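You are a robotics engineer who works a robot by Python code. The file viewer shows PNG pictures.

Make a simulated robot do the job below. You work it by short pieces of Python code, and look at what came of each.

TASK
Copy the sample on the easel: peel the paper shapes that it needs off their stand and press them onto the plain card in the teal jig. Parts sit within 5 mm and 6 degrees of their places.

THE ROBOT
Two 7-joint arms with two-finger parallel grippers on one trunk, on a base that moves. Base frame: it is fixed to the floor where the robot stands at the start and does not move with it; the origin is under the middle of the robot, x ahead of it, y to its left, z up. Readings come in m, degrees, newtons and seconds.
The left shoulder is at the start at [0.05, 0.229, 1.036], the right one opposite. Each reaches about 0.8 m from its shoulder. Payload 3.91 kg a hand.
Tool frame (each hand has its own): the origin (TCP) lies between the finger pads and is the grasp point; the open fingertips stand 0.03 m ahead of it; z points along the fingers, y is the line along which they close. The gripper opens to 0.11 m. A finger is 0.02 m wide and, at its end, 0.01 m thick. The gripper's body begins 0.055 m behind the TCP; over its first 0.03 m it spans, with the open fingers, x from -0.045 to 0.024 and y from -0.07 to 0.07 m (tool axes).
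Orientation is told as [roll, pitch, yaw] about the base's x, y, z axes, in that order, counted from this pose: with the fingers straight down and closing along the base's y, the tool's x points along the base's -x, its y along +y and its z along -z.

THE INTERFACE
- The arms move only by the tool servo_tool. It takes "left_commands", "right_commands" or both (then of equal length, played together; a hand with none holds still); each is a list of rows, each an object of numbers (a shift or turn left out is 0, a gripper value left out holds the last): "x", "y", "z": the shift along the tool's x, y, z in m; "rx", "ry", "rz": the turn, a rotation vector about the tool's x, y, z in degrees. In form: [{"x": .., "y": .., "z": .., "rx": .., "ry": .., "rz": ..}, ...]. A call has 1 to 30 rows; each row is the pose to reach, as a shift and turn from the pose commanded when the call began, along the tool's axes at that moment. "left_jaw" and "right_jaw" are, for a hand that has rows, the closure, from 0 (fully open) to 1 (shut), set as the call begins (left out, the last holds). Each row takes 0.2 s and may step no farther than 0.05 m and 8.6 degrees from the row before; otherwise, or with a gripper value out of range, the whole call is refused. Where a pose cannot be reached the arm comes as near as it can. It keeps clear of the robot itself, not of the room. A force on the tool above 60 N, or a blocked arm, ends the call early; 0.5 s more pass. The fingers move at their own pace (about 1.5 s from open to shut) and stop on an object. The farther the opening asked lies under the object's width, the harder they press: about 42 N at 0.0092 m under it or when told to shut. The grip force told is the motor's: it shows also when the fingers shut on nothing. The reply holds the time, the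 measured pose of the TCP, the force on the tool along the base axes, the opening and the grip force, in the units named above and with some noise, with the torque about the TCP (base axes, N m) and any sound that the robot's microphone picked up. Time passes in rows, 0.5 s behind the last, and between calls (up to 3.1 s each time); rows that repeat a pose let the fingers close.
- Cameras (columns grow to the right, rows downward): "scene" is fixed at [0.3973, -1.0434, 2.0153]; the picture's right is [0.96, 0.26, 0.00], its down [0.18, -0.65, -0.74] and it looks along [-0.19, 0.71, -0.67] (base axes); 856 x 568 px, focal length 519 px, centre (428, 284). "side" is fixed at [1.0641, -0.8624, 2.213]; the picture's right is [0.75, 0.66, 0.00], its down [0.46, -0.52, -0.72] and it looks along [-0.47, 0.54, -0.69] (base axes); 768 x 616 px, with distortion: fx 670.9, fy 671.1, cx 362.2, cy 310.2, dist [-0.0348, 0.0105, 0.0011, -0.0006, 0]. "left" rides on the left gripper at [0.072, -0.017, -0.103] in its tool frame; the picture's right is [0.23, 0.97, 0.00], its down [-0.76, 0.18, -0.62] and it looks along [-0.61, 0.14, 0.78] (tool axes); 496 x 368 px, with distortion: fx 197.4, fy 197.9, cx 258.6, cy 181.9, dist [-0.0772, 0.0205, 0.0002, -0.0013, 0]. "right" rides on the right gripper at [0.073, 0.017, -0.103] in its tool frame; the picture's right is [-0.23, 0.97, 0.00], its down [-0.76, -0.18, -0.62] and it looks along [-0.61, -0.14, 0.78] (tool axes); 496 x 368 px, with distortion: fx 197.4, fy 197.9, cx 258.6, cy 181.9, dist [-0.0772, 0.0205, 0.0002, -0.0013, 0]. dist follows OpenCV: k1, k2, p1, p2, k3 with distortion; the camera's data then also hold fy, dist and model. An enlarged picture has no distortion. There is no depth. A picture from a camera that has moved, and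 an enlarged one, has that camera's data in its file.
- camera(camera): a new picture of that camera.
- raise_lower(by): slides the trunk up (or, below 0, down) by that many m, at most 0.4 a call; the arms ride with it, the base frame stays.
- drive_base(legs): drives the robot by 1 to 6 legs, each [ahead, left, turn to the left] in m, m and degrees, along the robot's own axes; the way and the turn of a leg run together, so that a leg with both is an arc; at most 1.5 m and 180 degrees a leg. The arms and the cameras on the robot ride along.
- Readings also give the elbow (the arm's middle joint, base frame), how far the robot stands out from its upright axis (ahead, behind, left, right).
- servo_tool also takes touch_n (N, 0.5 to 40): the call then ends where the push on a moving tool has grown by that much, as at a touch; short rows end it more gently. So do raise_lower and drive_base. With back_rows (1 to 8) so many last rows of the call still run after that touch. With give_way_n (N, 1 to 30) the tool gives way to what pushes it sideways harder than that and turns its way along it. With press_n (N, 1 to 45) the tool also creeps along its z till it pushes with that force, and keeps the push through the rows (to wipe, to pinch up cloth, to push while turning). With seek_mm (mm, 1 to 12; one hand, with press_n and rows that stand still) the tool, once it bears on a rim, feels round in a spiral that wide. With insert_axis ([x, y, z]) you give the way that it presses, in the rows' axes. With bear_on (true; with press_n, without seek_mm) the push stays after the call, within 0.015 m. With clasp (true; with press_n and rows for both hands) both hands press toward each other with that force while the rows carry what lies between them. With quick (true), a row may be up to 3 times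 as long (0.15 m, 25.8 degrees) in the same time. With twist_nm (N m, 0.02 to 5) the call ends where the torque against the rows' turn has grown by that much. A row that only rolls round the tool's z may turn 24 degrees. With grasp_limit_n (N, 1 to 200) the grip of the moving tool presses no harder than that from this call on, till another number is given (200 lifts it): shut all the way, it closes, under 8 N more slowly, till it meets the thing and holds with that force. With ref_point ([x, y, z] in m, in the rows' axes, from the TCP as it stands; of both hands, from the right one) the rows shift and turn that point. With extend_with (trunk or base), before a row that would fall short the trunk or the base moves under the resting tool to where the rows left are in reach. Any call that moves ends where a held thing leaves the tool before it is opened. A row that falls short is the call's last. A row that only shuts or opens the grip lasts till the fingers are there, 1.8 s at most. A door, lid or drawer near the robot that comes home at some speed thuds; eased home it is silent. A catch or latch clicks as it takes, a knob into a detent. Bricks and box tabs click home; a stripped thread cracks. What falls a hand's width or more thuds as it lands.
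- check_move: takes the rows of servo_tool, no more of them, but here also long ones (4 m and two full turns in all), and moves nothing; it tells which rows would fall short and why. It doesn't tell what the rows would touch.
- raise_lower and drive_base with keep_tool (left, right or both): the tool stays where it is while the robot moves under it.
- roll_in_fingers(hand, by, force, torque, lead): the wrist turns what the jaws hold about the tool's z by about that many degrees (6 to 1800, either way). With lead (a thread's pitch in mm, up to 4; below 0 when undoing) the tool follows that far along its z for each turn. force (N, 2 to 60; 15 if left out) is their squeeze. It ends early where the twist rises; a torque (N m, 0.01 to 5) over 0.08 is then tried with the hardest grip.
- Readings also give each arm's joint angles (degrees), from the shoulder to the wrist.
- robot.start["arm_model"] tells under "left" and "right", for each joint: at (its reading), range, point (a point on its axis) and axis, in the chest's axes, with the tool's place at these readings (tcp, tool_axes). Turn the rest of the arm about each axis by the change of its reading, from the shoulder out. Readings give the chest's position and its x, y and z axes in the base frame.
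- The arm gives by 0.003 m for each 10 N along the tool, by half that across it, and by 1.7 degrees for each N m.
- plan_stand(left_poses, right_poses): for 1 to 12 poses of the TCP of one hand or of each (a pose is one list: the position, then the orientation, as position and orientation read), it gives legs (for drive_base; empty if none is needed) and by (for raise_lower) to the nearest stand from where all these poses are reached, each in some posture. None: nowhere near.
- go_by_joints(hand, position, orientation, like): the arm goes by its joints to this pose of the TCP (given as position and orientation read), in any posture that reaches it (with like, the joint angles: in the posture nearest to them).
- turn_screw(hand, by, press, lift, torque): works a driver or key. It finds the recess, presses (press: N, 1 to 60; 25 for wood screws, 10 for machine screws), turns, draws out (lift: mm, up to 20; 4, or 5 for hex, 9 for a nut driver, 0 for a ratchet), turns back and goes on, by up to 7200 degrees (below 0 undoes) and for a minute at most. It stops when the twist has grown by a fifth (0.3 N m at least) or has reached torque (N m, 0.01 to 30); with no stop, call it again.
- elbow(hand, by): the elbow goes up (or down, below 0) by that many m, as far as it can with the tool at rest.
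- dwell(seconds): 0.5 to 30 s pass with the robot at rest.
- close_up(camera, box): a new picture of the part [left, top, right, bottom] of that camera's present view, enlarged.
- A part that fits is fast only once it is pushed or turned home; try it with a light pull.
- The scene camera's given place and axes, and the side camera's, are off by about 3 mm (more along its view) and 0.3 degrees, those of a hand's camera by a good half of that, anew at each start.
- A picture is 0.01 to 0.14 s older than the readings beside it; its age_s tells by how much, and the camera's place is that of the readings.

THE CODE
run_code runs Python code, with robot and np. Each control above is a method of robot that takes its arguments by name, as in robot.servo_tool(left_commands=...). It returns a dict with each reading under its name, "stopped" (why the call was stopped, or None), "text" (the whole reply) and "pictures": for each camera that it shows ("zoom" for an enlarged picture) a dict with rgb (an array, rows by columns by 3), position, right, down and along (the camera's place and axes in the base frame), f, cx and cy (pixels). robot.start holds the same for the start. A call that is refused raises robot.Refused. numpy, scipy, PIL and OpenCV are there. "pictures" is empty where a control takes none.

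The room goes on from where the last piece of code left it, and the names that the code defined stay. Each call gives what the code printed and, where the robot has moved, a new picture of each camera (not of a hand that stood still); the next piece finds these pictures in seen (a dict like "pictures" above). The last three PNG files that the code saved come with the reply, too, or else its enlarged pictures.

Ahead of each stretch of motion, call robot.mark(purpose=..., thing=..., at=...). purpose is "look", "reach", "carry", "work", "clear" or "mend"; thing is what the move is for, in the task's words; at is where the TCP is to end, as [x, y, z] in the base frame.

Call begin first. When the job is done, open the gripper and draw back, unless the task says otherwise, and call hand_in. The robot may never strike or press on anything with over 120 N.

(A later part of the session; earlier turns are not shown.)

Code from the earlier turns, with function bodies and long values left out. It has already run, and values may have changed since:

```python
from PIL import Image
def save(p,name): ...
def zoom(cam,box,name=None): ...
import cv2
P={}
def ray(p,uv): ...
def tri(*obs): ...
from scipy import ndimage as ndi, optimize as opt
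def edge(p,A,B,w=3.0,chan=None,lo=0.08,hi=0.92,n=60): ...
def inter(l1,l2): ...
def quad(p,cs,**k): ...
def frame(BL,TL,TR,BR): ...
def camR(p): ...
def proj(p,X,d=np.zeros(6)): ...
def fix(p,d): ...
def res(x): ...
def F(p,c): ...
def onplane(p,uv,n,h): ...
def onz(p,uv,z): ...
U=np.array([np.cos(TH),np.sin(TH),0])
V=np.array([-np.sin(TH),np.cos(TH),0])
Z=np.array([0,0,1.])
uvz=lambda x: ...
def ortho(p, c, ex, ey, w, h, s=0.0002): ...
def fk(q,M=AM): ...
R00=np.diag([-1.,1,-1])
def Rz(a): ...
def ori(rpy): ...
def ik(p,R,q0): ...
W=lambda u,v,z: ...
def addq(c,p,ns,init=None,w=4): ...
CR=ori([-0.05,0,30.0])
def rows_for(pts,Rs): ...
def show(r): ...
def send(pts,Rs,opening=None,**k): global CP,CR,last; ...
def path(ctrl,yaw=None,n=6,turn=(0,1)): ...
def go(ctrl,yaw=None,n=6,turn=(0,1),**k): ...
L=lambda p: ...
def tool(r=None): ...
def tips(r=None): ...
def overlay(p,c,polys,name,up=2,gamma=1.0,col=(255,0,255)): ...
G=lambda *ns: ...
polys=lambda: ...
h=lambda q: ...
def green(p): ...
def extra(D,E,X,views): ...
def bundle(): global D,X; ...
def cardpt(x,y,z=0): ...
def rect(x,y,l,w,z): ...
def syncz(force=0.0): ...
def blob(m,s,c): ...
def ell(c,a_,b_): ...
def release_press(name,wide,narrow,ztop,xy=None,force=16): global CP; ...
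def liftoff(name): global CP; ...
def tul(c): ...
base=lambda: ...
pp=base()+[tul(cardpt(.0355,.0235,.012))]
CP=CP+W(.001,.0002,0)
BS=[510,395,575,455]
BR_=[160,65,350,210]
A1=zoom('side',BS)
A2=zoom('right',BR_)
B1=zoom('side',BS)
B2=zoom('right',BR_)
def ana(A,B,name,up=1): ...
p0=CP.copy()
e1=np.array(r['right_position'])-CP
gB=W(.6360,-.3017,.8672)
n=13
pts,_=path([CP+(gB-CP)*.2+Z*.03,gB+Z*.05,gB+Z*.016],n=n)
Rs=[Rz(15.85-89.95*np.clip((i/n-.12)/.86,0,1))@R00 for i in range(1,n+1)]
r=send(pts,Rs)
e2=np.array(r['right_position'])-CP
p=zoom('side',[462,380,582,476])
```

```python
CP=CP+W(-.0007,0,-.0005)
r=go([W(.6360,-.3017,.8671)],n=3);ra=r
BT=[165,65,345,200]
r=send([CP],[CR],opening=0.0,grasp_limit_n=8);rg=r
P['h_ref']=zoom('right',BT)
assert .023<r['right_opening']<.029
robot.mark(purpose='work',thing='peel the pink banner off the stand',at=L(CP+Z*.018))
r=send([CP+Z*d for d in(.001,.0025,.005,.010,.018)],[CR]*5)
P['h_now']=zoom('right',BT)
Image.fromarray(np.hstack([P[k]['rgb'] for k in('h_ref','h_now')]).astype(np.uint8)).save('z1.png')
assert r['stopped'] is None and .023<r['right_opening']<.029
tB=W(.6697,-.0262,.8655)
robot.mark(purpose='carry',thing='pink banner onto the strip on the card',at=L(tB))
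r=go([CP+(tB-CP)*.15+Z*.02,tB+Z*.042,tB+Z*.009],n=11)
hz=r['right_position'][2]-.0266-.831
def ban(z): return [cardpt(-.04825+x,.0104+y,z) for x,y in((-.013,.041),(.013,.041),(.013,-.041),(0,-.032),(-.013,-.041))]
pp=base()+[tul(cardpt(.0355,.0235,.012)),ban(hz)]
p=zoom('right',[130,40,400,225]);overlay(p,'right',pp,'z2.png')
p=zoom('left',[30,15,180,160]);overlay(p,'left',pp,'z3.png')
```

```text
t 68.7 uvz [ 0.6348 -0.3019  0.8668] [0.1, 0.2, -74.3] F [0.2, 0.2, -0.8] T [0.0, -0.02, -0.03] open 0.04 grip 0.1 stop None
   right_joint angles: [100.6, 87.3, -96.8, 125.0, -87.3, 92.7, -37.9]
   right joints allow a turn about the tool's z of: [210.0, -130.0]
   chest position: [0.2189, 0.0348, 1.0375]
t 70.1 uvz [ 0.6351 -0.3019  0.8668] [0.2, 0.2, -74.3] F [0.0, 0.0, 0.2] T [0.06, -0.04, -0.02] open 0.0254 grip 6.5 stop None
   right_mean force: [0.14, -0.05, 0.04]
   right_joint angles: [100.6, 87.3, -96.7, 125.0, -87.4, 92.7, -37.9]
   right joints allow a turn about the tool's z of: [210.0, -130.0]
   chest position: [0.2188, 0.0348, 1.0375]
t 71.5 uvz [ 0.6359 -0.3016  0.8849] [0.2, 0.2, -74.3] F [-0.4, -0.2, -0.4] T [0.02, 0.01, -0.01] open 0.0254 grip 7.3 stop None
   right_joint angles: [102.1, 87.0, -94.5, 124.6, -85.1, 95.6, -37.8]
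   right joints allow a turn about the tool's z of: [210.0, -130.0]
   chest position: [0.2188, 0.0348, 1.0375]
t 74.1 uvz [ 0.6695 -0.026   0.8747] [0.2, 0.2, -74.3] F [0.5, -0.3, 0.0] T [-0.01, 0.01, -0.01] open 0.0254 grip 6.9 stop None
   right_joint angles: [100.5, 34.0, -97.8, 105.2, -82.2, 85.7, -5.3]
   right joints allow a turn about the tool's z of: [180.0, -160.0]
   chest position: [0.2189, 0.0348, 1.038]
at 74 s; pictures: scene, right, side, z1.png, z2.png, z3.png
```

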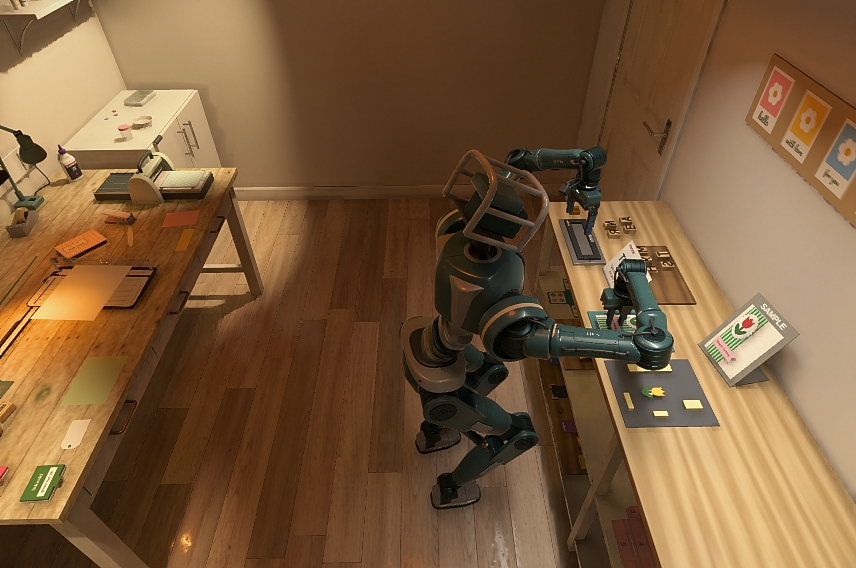

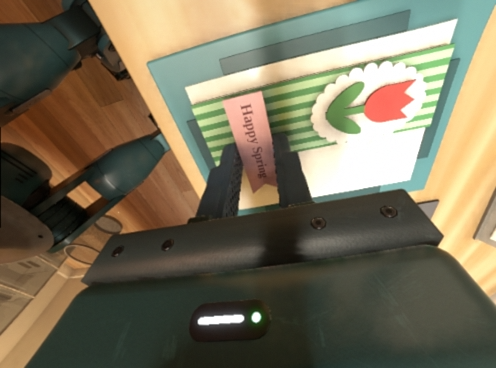

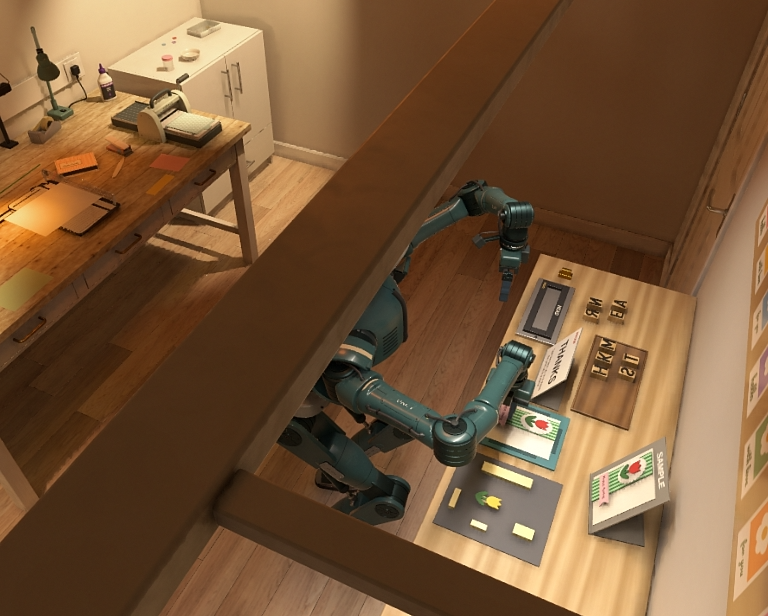

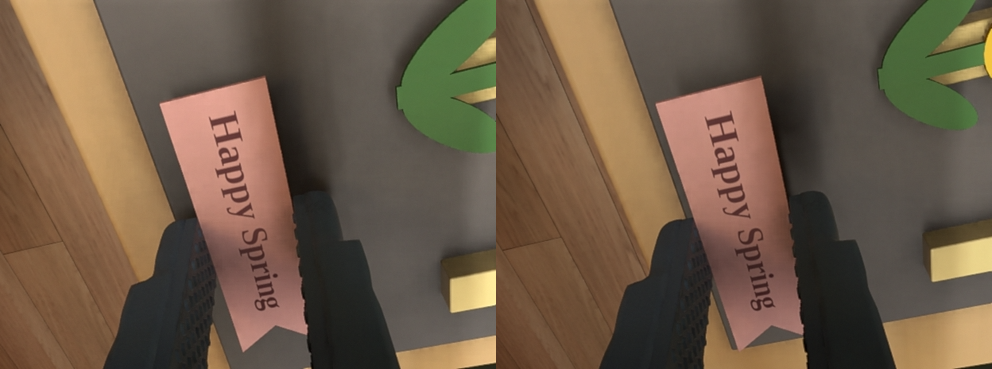

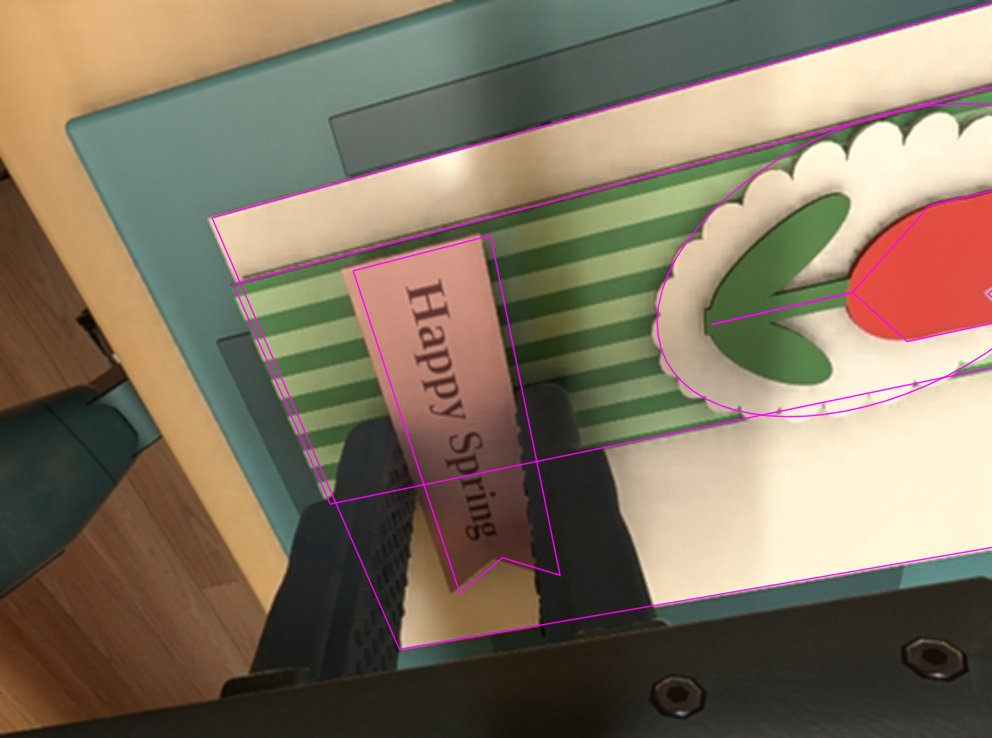

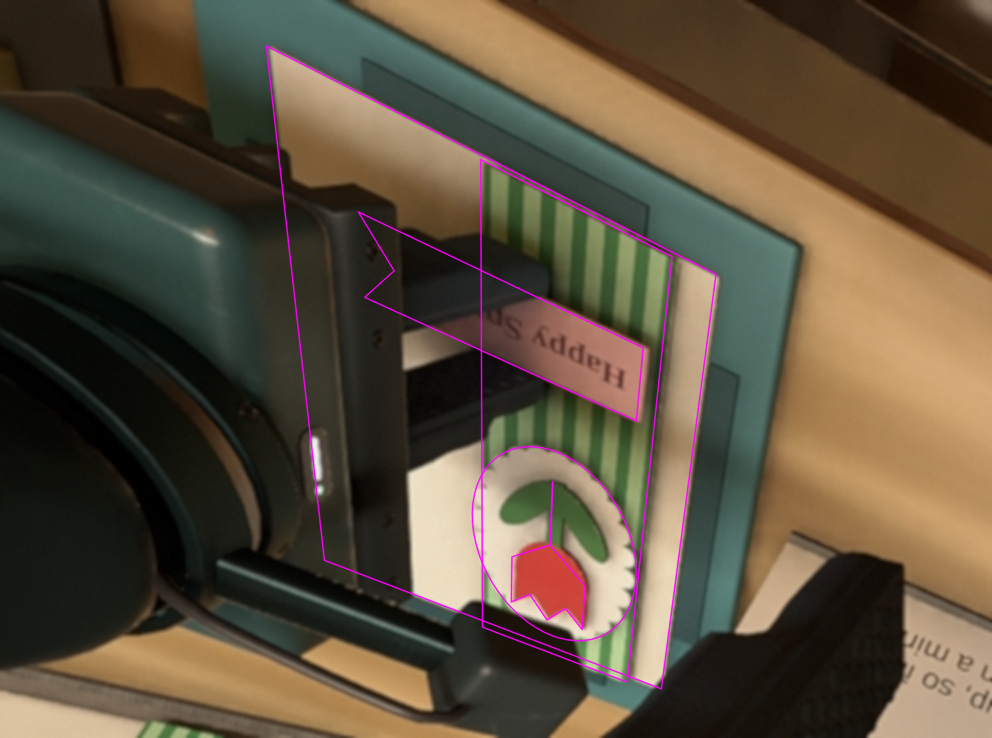

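```python
p0=CP.copy();c=U*.0009-V*.0003
R1=Rz(.2)@CR
r=send([p0+c-Z*d for d in(.004,.007,.0085,.0095,.0104,.0112,.0118)],[R1]*7,touch_n=4)
pp=base()+[tul(cardpt(.0355,.0235,.012)),ban(.008)]
p=zoom('right',[130,40,400,225]);overlay(p,'right',pp,'z1.png')
assert r['stopped'] or r['right_contact_force'][2]>1.5
if r['stopped']: CP[2]=r['right_position'][2]-.0003
release_press('pink banner',.035,0.0,.839,xy=W(.6703,-.0215,0))
p=zoom('right',[130,40,400,225]);overlay(p,'right',pp,'z2.png')
p=zoom('left',[30,15,180,160]);overlay(p,'left',pp,'z3.png')
```

```text
t 76.3 uvz [ 0.67   -0.0266  0.8653] [0.1, 0.2, -73.8] F [0.4, 0.1, 0.7] T [0.05, 0.04, -0.03] open 0.0254 grip 7.1 stop stopped in row 7 (right hand): the force on the tool changed by as much as was asked; the commanded pose now lies on the row's line, as far along as the tool got
   right_joint angles: [99.4, 34.0, -98.3, 105.0, -83.3, 84.9, -5.9]
   right joints allow a turn about the tool's z of: [180.0, -160.0]
   chest position: [0.2188, 0.0348, 1.038]
   stopped in row 7 (right hand): the force on the tool changed by as much as was asked; the commanded pose now lies on the row's line, as far along as the tool got
t 77.9 uvz [ 0.6704 -0.0262  0.8757] [0.1, 0.2, -73.8] F [-0.7, 1.0, -0.3] T [0.0, -0.01, 0.0] open 0.0344 grip 0.0 stop None
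   right_joint angles: [100.3, 34.1, -97.5, 104.9, -82.2, 85.9, -6.0]
   right joints allow a turn about the tool's z of: [180.0, -160.0]
   chest position: [0.2188, 0.0348, 1.038]
t 79.2 uvz [ 0.6688 -0.0214  0.8726] [0.1, 0.2, -73.8] F [0.7, -0.3, 0.1] T [0.01, 0.01, -0.02] open 0.0167 grip 0.1 stop None
   right_joint angles: [99.9, 33.2, -97.7, 104.4, -82.6, 85.6, -5.8]
   right joints allow a turn about the tool's z of: [180.0, -160.0]
   chest position: [0.2188, 0.0348, 1.038]
t 81.2 uvz [ 0.6704 -0.0211  0.8678] [0.3, 0.2, -73.8] F [-0.2, -2.6, 17.1] T [-0.08, 0.01, -0.03] open 0.0002 grip 16.4 stop None
   right_mean force: [-0.16, -1.73, 13.19]
   right_joint angles: [99.3, 33.1, -97.9, 104.3, -83.4, 85.1, -5.6]
   right joints allow a turn about the tool's z of: [180.0, -160.0]
   chest position: [0.2184, 0.0357, 1.0375]
at 81 s; pictures: scene, right, side, z1.png, z2.png, z3.png
```

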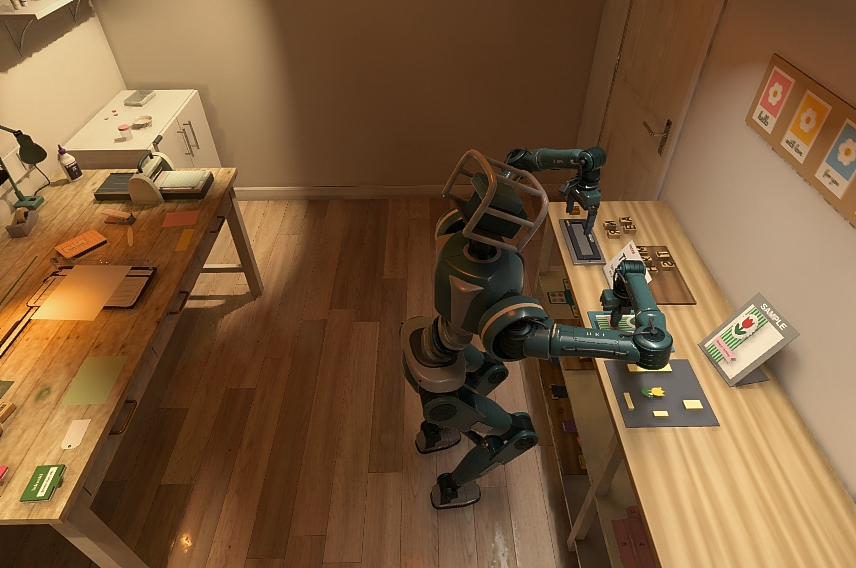

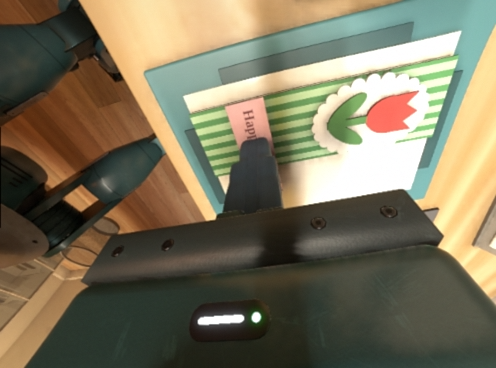

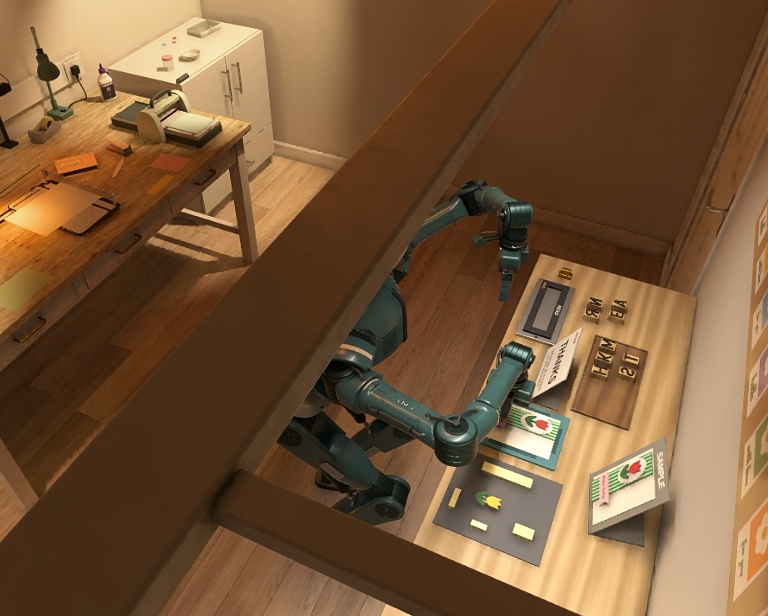

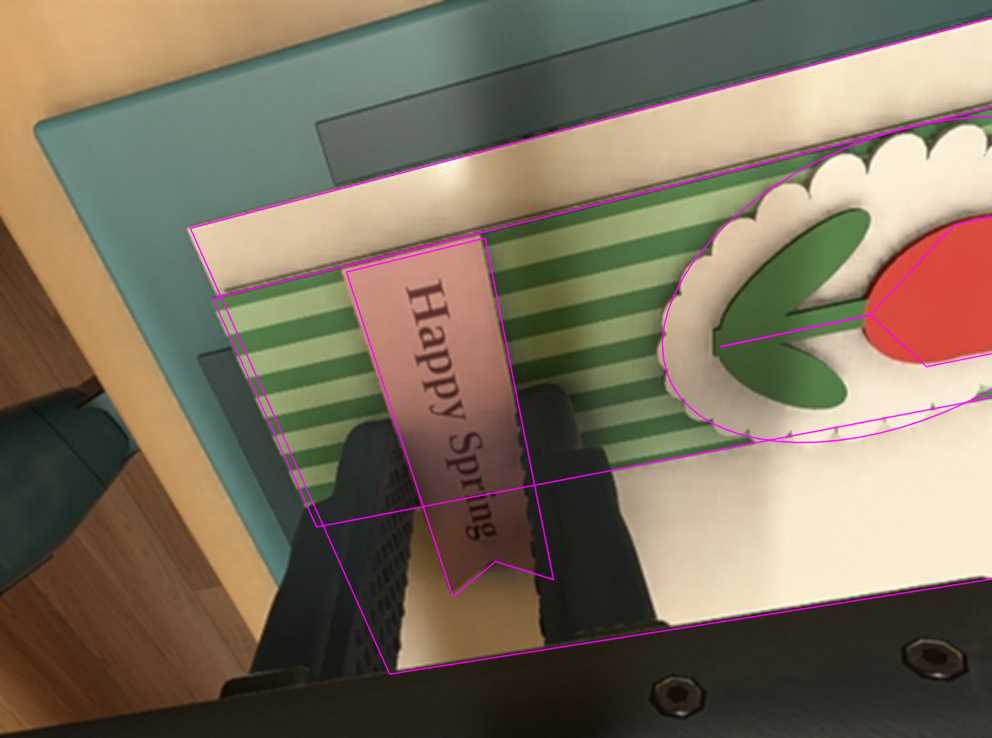

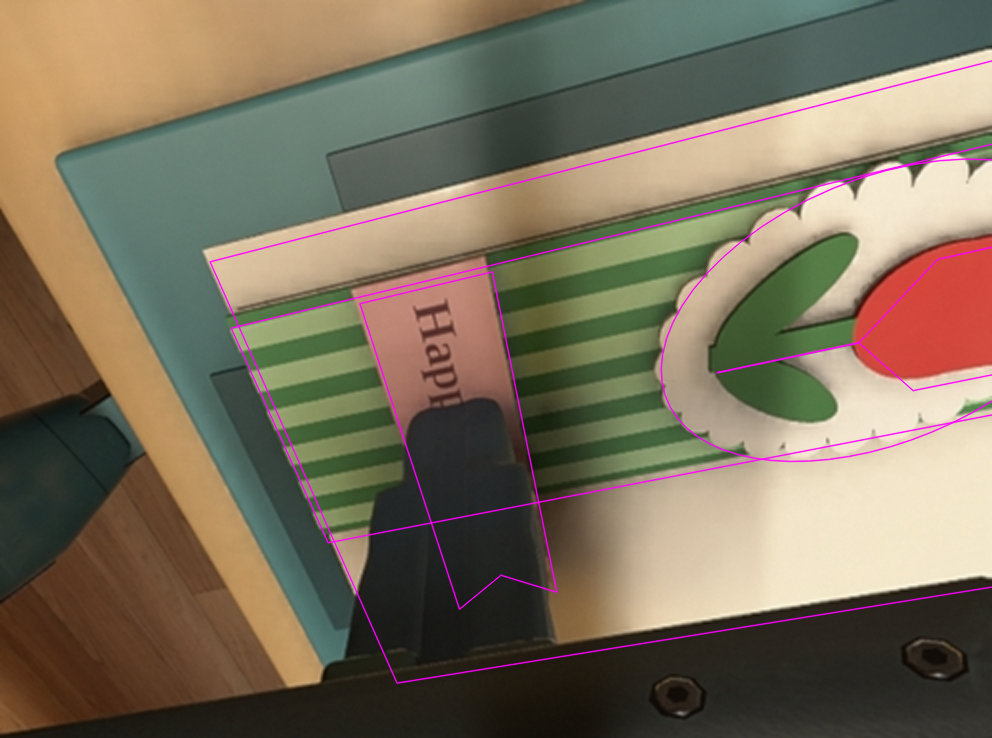

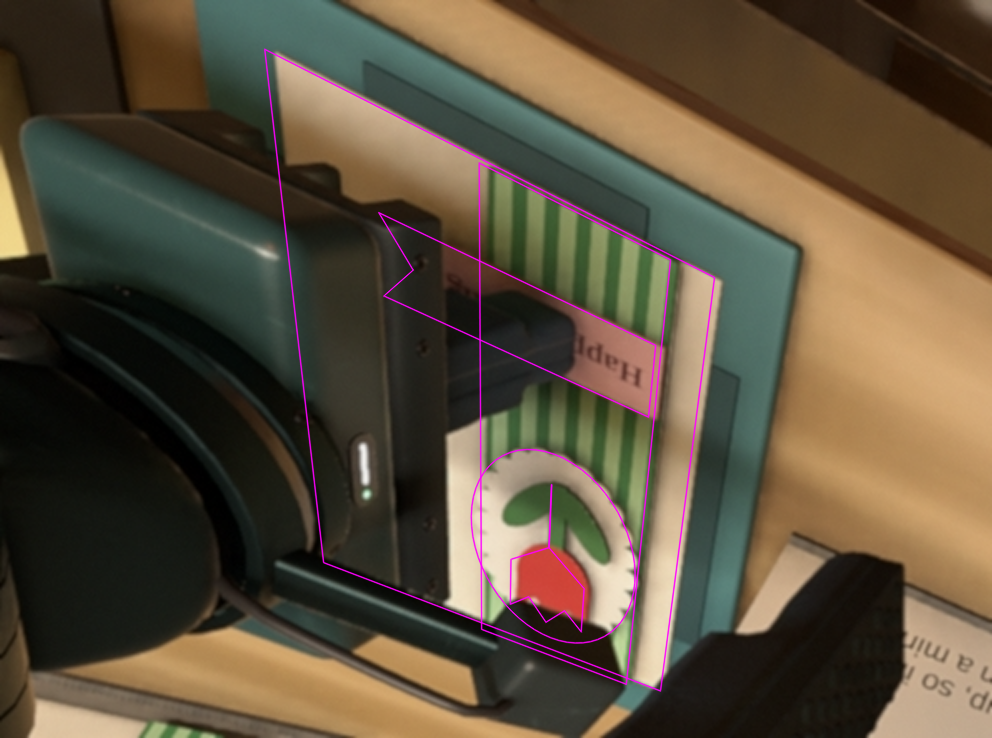

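```python
liftoff('pink banner')
p=zoom('right',[140,30,290,140]);overlay(p,'right',[],'z1.png')
p=zoom('left',[30,15,180,160]);overlay(p,'left',pp,'z2.png')
p=zoom('side',[510,400,580,470]);overlay(p,'side',[pp[0]],'z3.png',up=1)
```

```text
t 82.1 uvz [ 0.6693 -0.0225  0.8776] [0.2, 0.2, -73.8] F [0.2, -0.3, -0.3] T [-0.02, 0.0, -0.01] open 0.0002 grip 15.9 stop None
   right_joint angles: [100.3, 33.3, -97.0, 104.4, -82.1, 86.4, -5.8]
   right joints allow a turn about the tool's z of: [180.0, -160.0]
   chest position: [0.2191, 0.0361, 1.0371]
at 82 s; pictures: scene, right, side, z1.png, z2.png, z3.png
```

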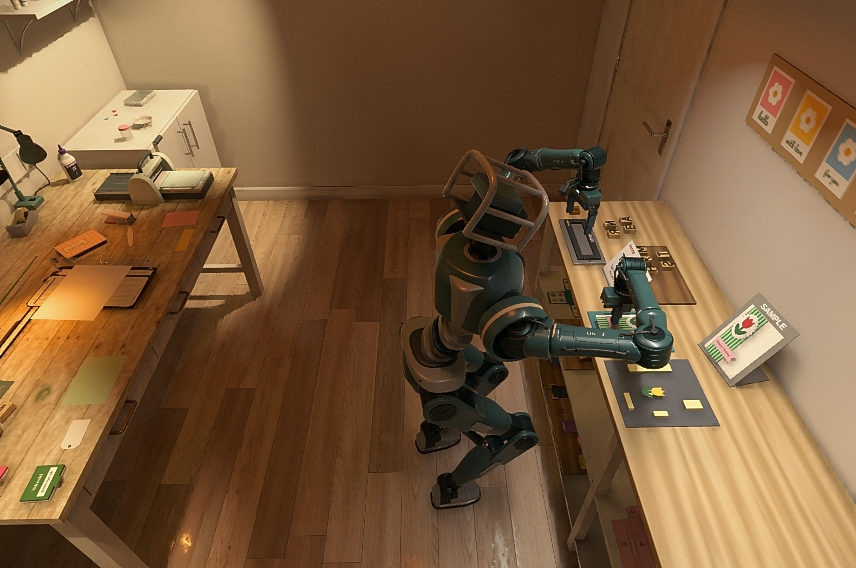

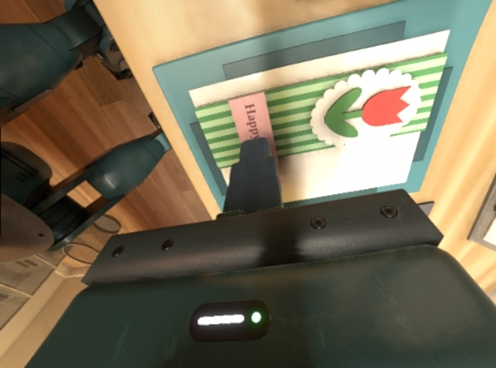

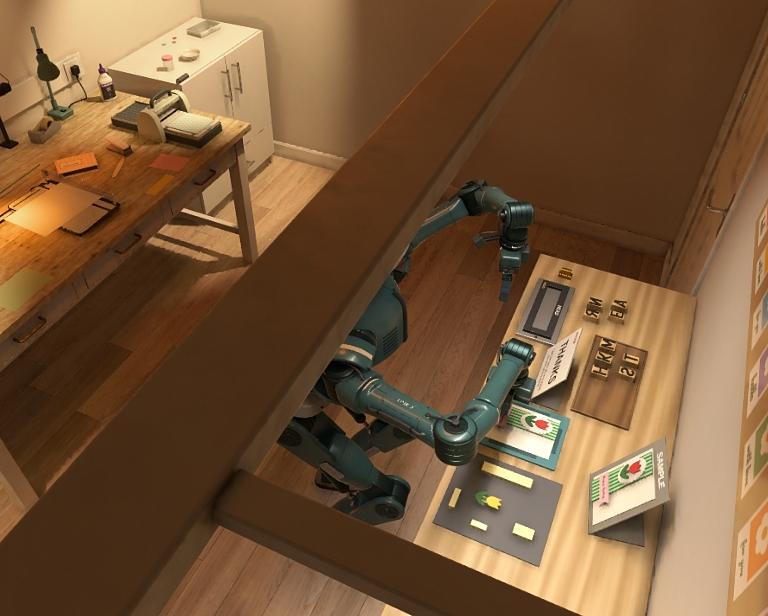

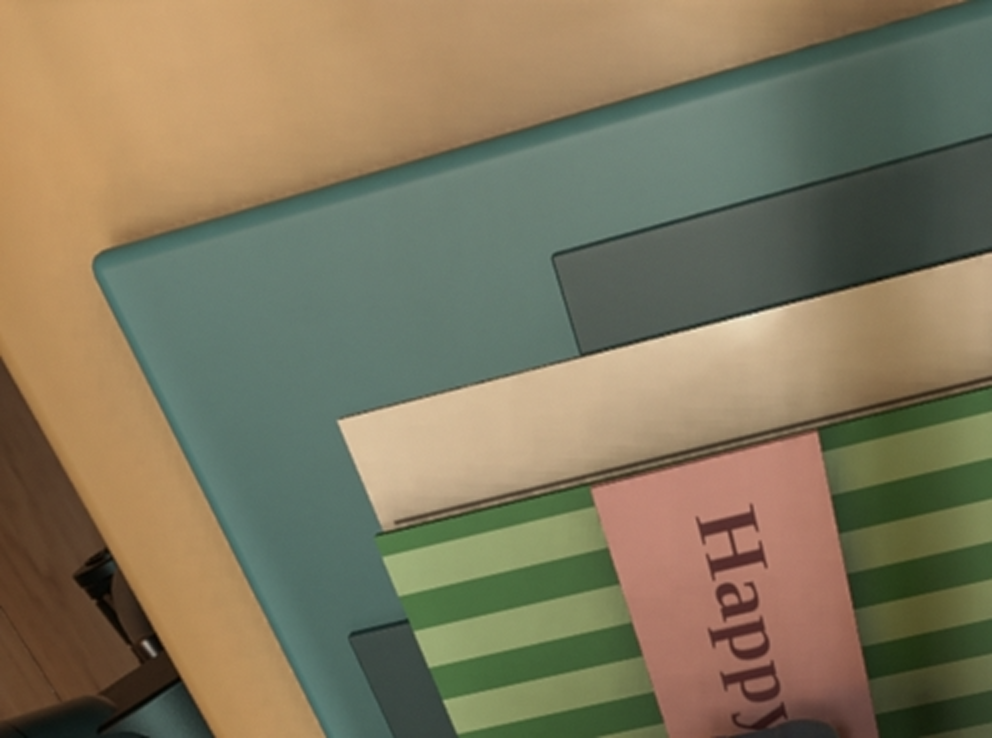

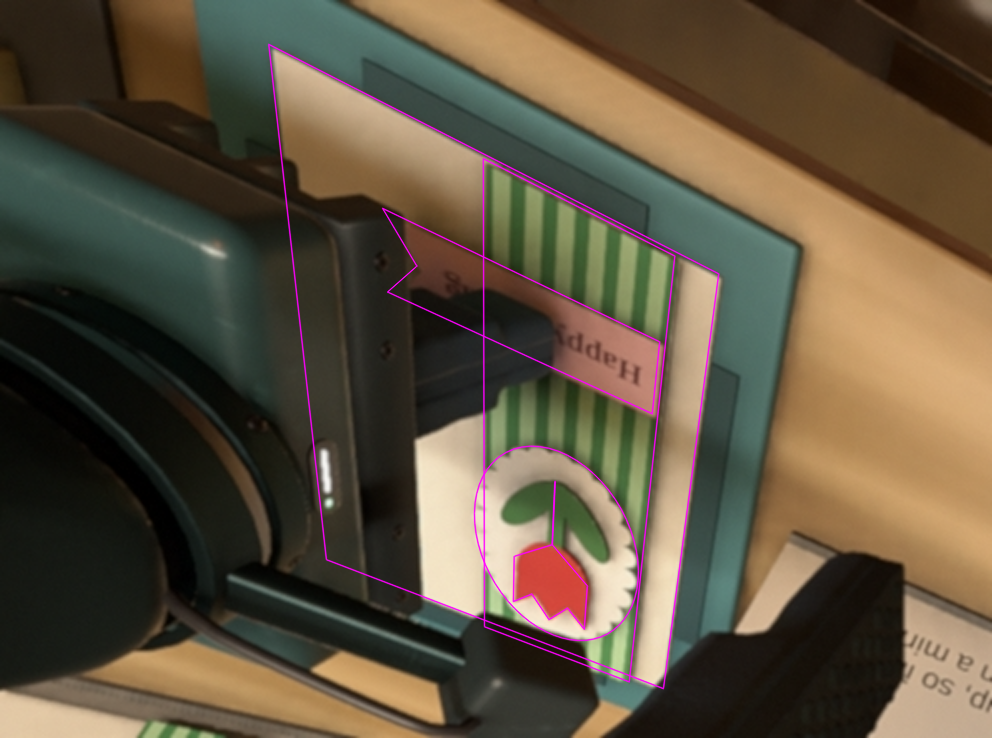

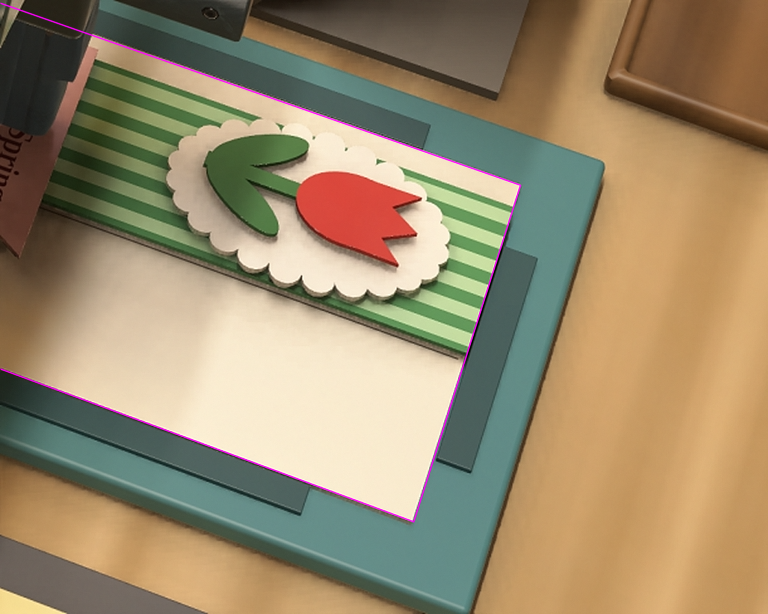

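```python
CP=CP+W(-.0007,-.0004,0)
g=W(.6698,-.0225,.8660)
robot.mark(purpose='work',thing='light pull to check that the pink banner holds',at=L(g))
p0=CP.copy()
r=send([p0+(g-p0)*s for s in(.04,.12,.3,.65,1)],[CR]*5,opening=.038)
A0=zoom('right',BT);ana(P['h_ref'],A0,'z1.png',2)
```

```text
t 84.0 uvz [ 0.6702 -0.0226  0.8676] [0.2, 0.1, -73.8] F [0.8, 0.9, -0.8] T [-0.02, 0.0, 0.02] open 0.0382 grip 0.1 stop None
   right_joint angles: [99.1, 33.2, -97.6, 104.5, -83.3, 85.5, -5.7]
   right joints allow a turn about the tool's z of: [180.0, -160.0]
   chest position: [0.2191, 0.0361, 1.0372]
at 84 s; pictures: scene, right, side, z1.png
```

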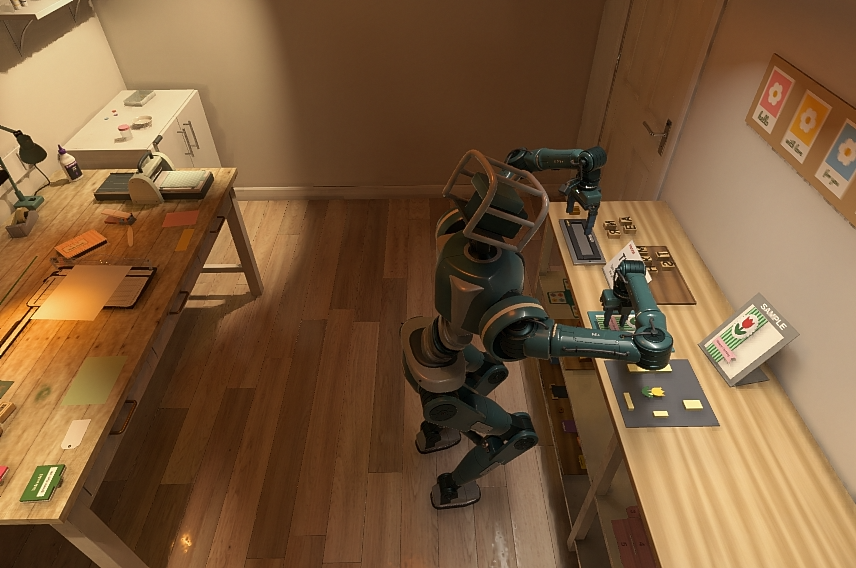

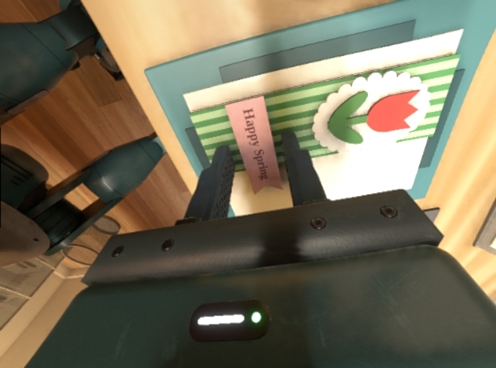

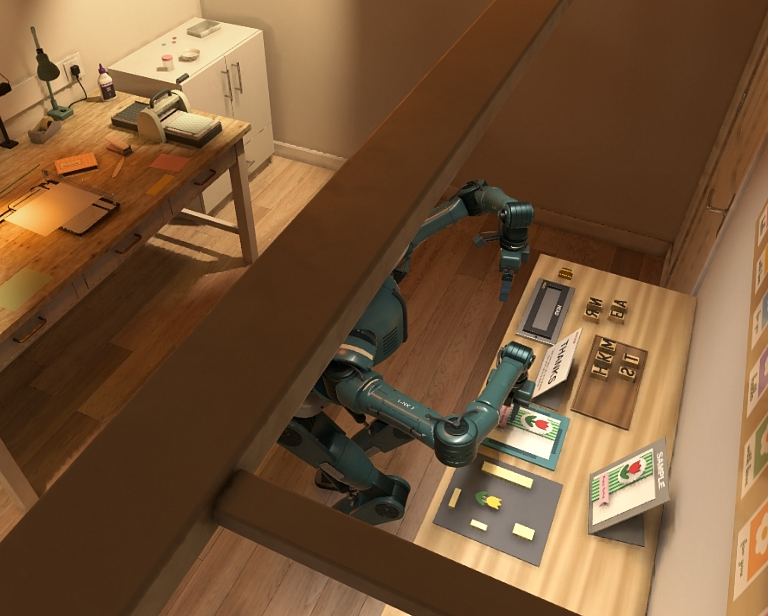

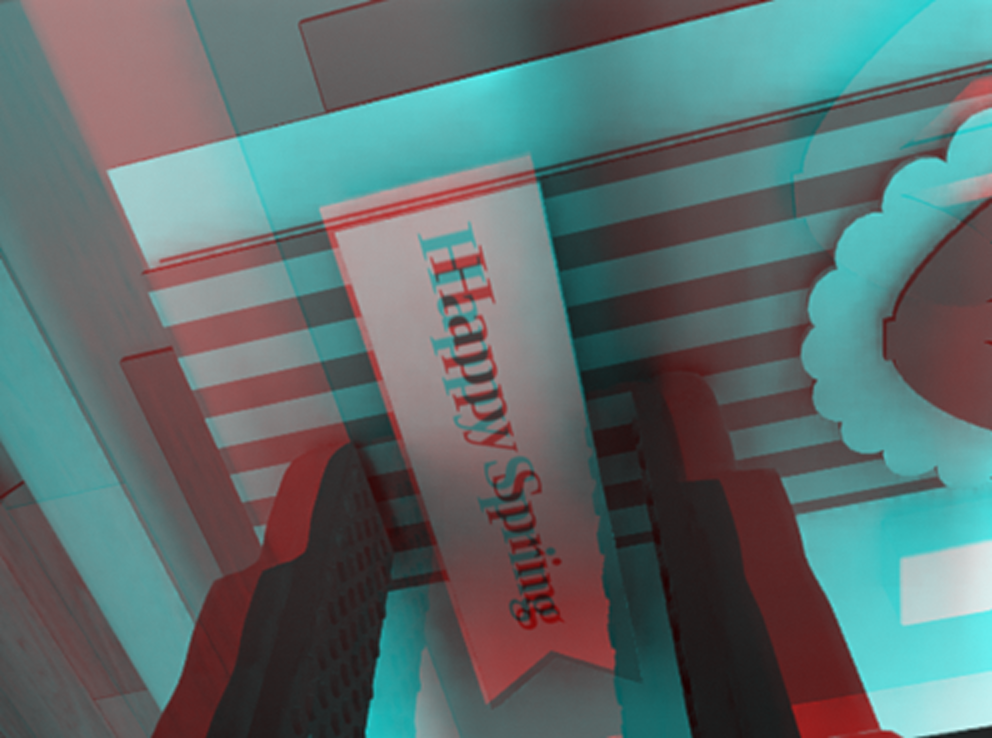

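```python
g=CP+U*.0005-Z*.0012
r=send([g]*4,[CR]*4,opening=0.0,grasp_limit_n=4)
BS=[490,390,580,470];BR_=[130,40,400,225]
A1=zoom('side',BS);A2=zoom('right',BR_)
p0=CP.copy()
assert .023<r['right_opening']<.0275
r=send([p0+Z*.0008,p0+Z*.0015,p0+Z*.0015],[CR]*3)
B1=zoom('side',BS);B2=zoom('right',BR_)
ana(A1,B1,'z1.png');ana(A2,B2,'z2.png',2)
```

```text
t 85.0 uvz [ 0.6708 -0.022   0.8668] [0.2, 0.1, -73.8] F [-0.4, 0.2, 1.9] T [-0.03, 0.01, -0.03] open 0.0259 grip 2.7 stop None
   right_mean force: [0.0, 0.02, 0.04]
   right_joint angles: [99.0, 33.2, -97.6, 104.3, -83.4, 85.4, -5.8]
   right joints allow a turn about the tool's z of: [180.0, -160.0]
   chest position: [0.2191, 0.0361, 1.0372]
t 85.7 uvz [ 0.6703 -0.0222  0.8672] [0.2, 0.1, -73.8] F [-0.9, -0.9, 0.1] T [-0.02, -0.01, -0.03] open 0.0259 grip 3.5 stop None
   right_joint angles: [99.1, 33.2, -97.6, 104.4, -83.3, 85.5, -5.8]
   right joints allow a turn about the tool's z of: [180.0, -160.0]
   chest position: [0.219, 0.0361, 1.0372]
at 86 s; pictures: scene, right, side, z1.png, z2.png
```

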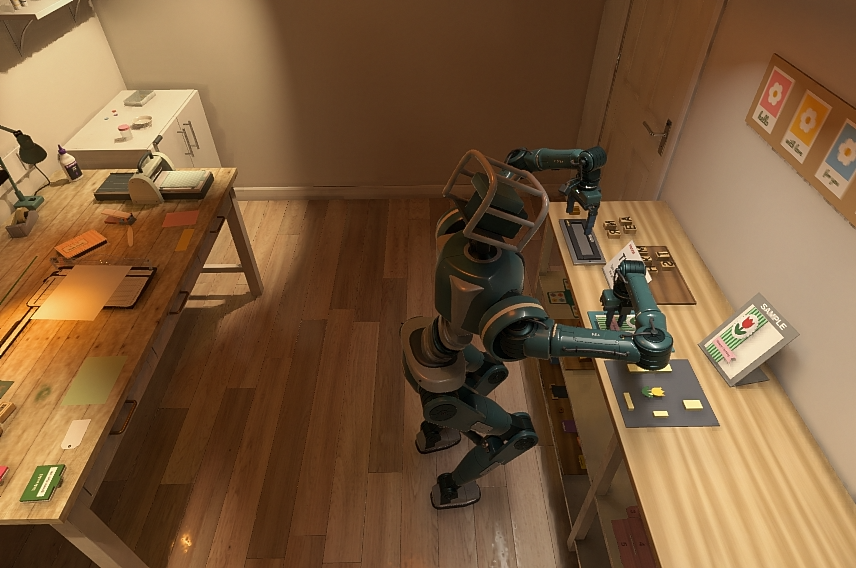

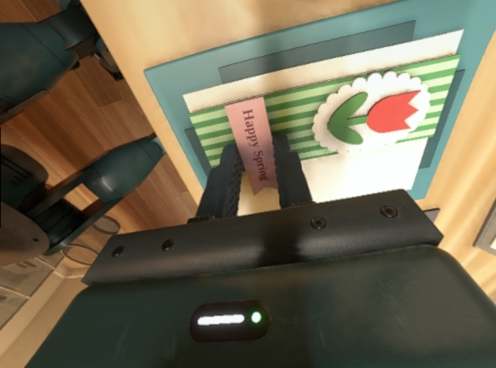

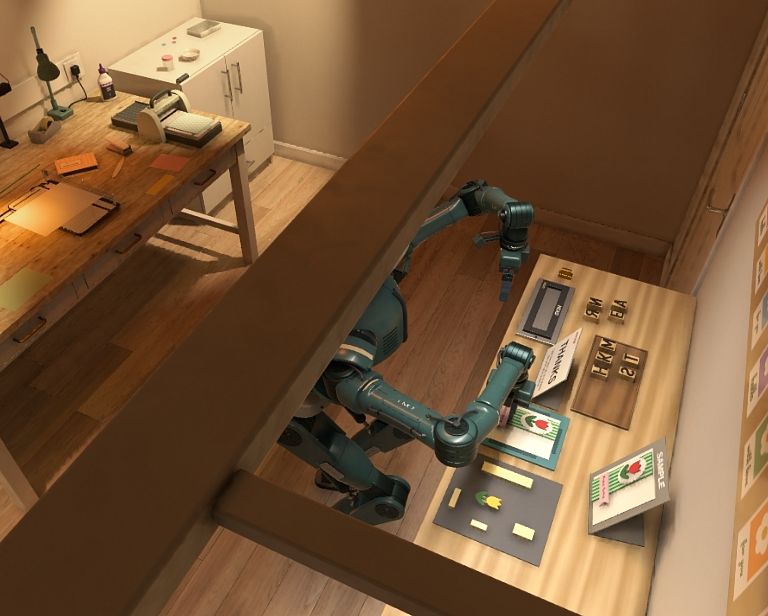

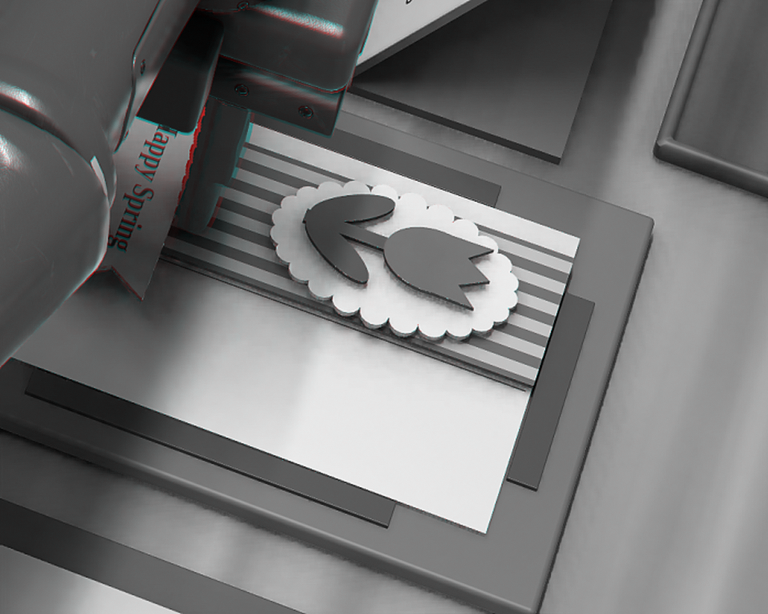

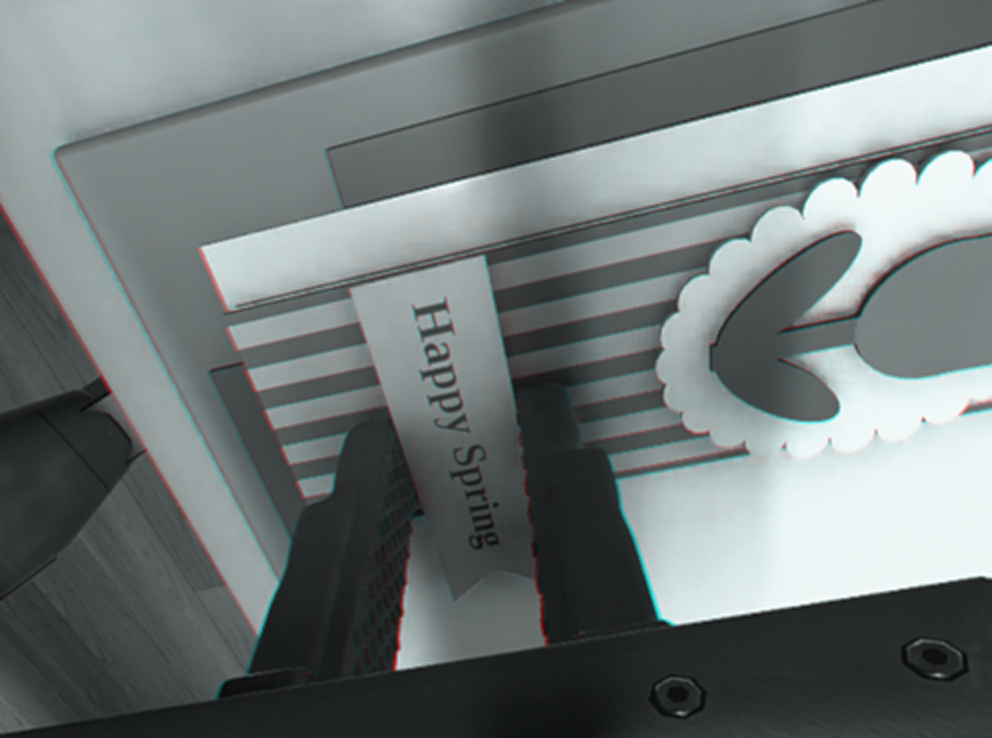

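```python
B1=zoom('side',BS);B2=zoom('right',BR_)
def shift(A,B,box):
    g=lambda p:ndi.gaussian_filter(np.asarray(p['rgb']).astype(float).mean(2),1.0)
    a_,b_=g(A),g(B);yy,xx=np.mgrid[box[1]:box[3],box[0]:box[2]]
    f=lambda q:np.r_[(ndi.map_coordinates(b_,[yy+q[1],xx+q[0]],order=3,prefilter=False)*q[2]+q[3]-ndi.map_coordinates(a_,[yy,xx],order=3,prefilter=False)).ravel(),q[0]*3,q[1]*3]
    return opt.least_squares(f,[0.1,0.1,1,0],diff_step=1e-3).x[:2].round(2)
SB={'hand screws':(225,75,325,120),'banner text':(122,165,165,235),'banner tip':(125,270,155,305),'stripes near':(180,228,255,290),'oval bottom':(262,190,330,290),'tulip top':(450,235,525,320),'card TR':(470,510,500,545),'card right edge near':(40,370,140,412),'jig corner':(630,200,670,240)}
HB={'banner text':(200,140,240,200),'banner corner':(168,130,250,150),'card BL':(90,112,125,170),'jig corner':(18,62,50,95),'fence corner':(155,65,185,90),'oval bottom':(322,130,400,215)}
for k,bx in SB.items(): print('side',k,shift(A1,B1,bx))
for k,bx in HB.items(): print('hand',k,shift(A2,B2,bx))
for nm,d in(('U',U),('V',V),('Z',Z)):
    print(nm,'side px/mm',proj(A1,cardpt(-.048,0,.008)+d*.001)-proj(A1,cardpt(-.048,0,.008)),'hand BL',proj(A2,cardpt(-.089,.06,0)+d*.001)-proj(A2,cardpt(-.089,.06,0)))
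ana(A1,B1,'z1.png',2)
```

```text
side hand screws [-0.77 -2.49]
side banner text [ 0.64 -1.96]
side banner tip [ 0.88 -2.16]
side stripes near [-1.13 -0.32]
side oval bottom [0.13 0.09]
side tulip top [0.14 0.02]
side card TR [0.3  0.05]
side card right edge near [-0.45 -0.03]
side jig corner [-0.01 -0.01]
hand banner text [ 0.74 -0.17]
hand banner corner [ 0.74 -0.28]
hand card BL [ 1.64 -0.59]
hand jig corner [ 2.08 -0.36]
hand fence corner [ 1.22 -0.38]
hand oval bottom [ 0.2  -0.88]
U side px/mm [2.923  1.0476] hand BL [ 2.3618 -0.5974]
V side px/mm [ 0.8772 -2.2084] hand BL [-1.1578 -2.6222]
Z side px/mm [ 0.4433 -1.8336] hand BL [-0.7575  0.7418]
at 86 s; pictures: z1.png
```

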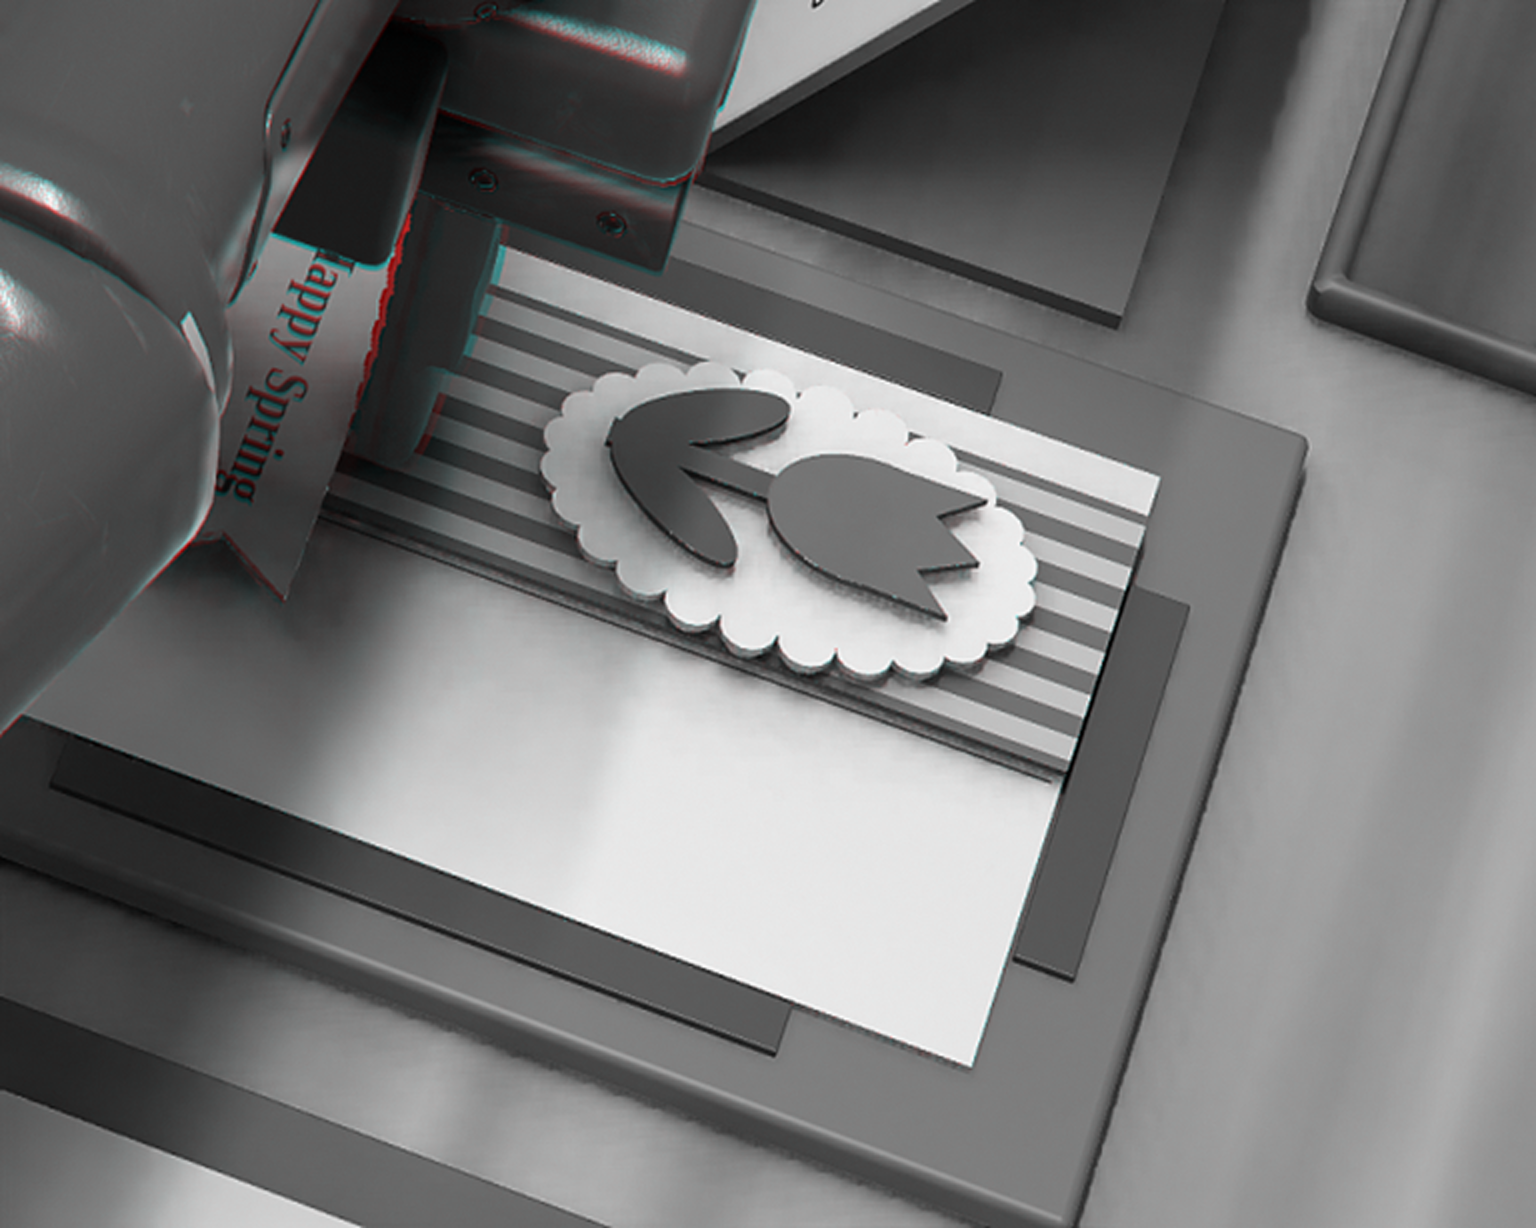

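```python
N1=zoom('side',[462,380,582,476]);N2=zoom('scene',[580,295,690,370])
for k,bx in {'card TR':(530,485,570,520),'card TL':(615,250,640,272),'jig TL':(670,230,700,265),'fence':(580,440,615,480)}.items(): print(k,shift(P['jig_si'],N1,bx))
for k,bx in {'card BL':(118,142,160,163),'jig BL':(58,115,90,150)}.items(): print(k,shift(P['jig_sc'],N2,bx))
ana(P['jig_si'],N1,'z1.png')
zoom('scene',[583,300,643,340],'z2.png')
p=zoom('left',[85,45,165,115]);overlay(p,'left',[],'z3.png',gamma=.8)
```

```text
card TR [-1.23 -0.2 ]
card TL [-0.42  0.03]
jig TL [-0.01  0.  ]
fence [-0.12 -0.04]
card BL [-0.68 -0.42]
jig BL [ 0.04 -0.01]
at 86 s; pictures: z1.png, z2.png, z3.png
```

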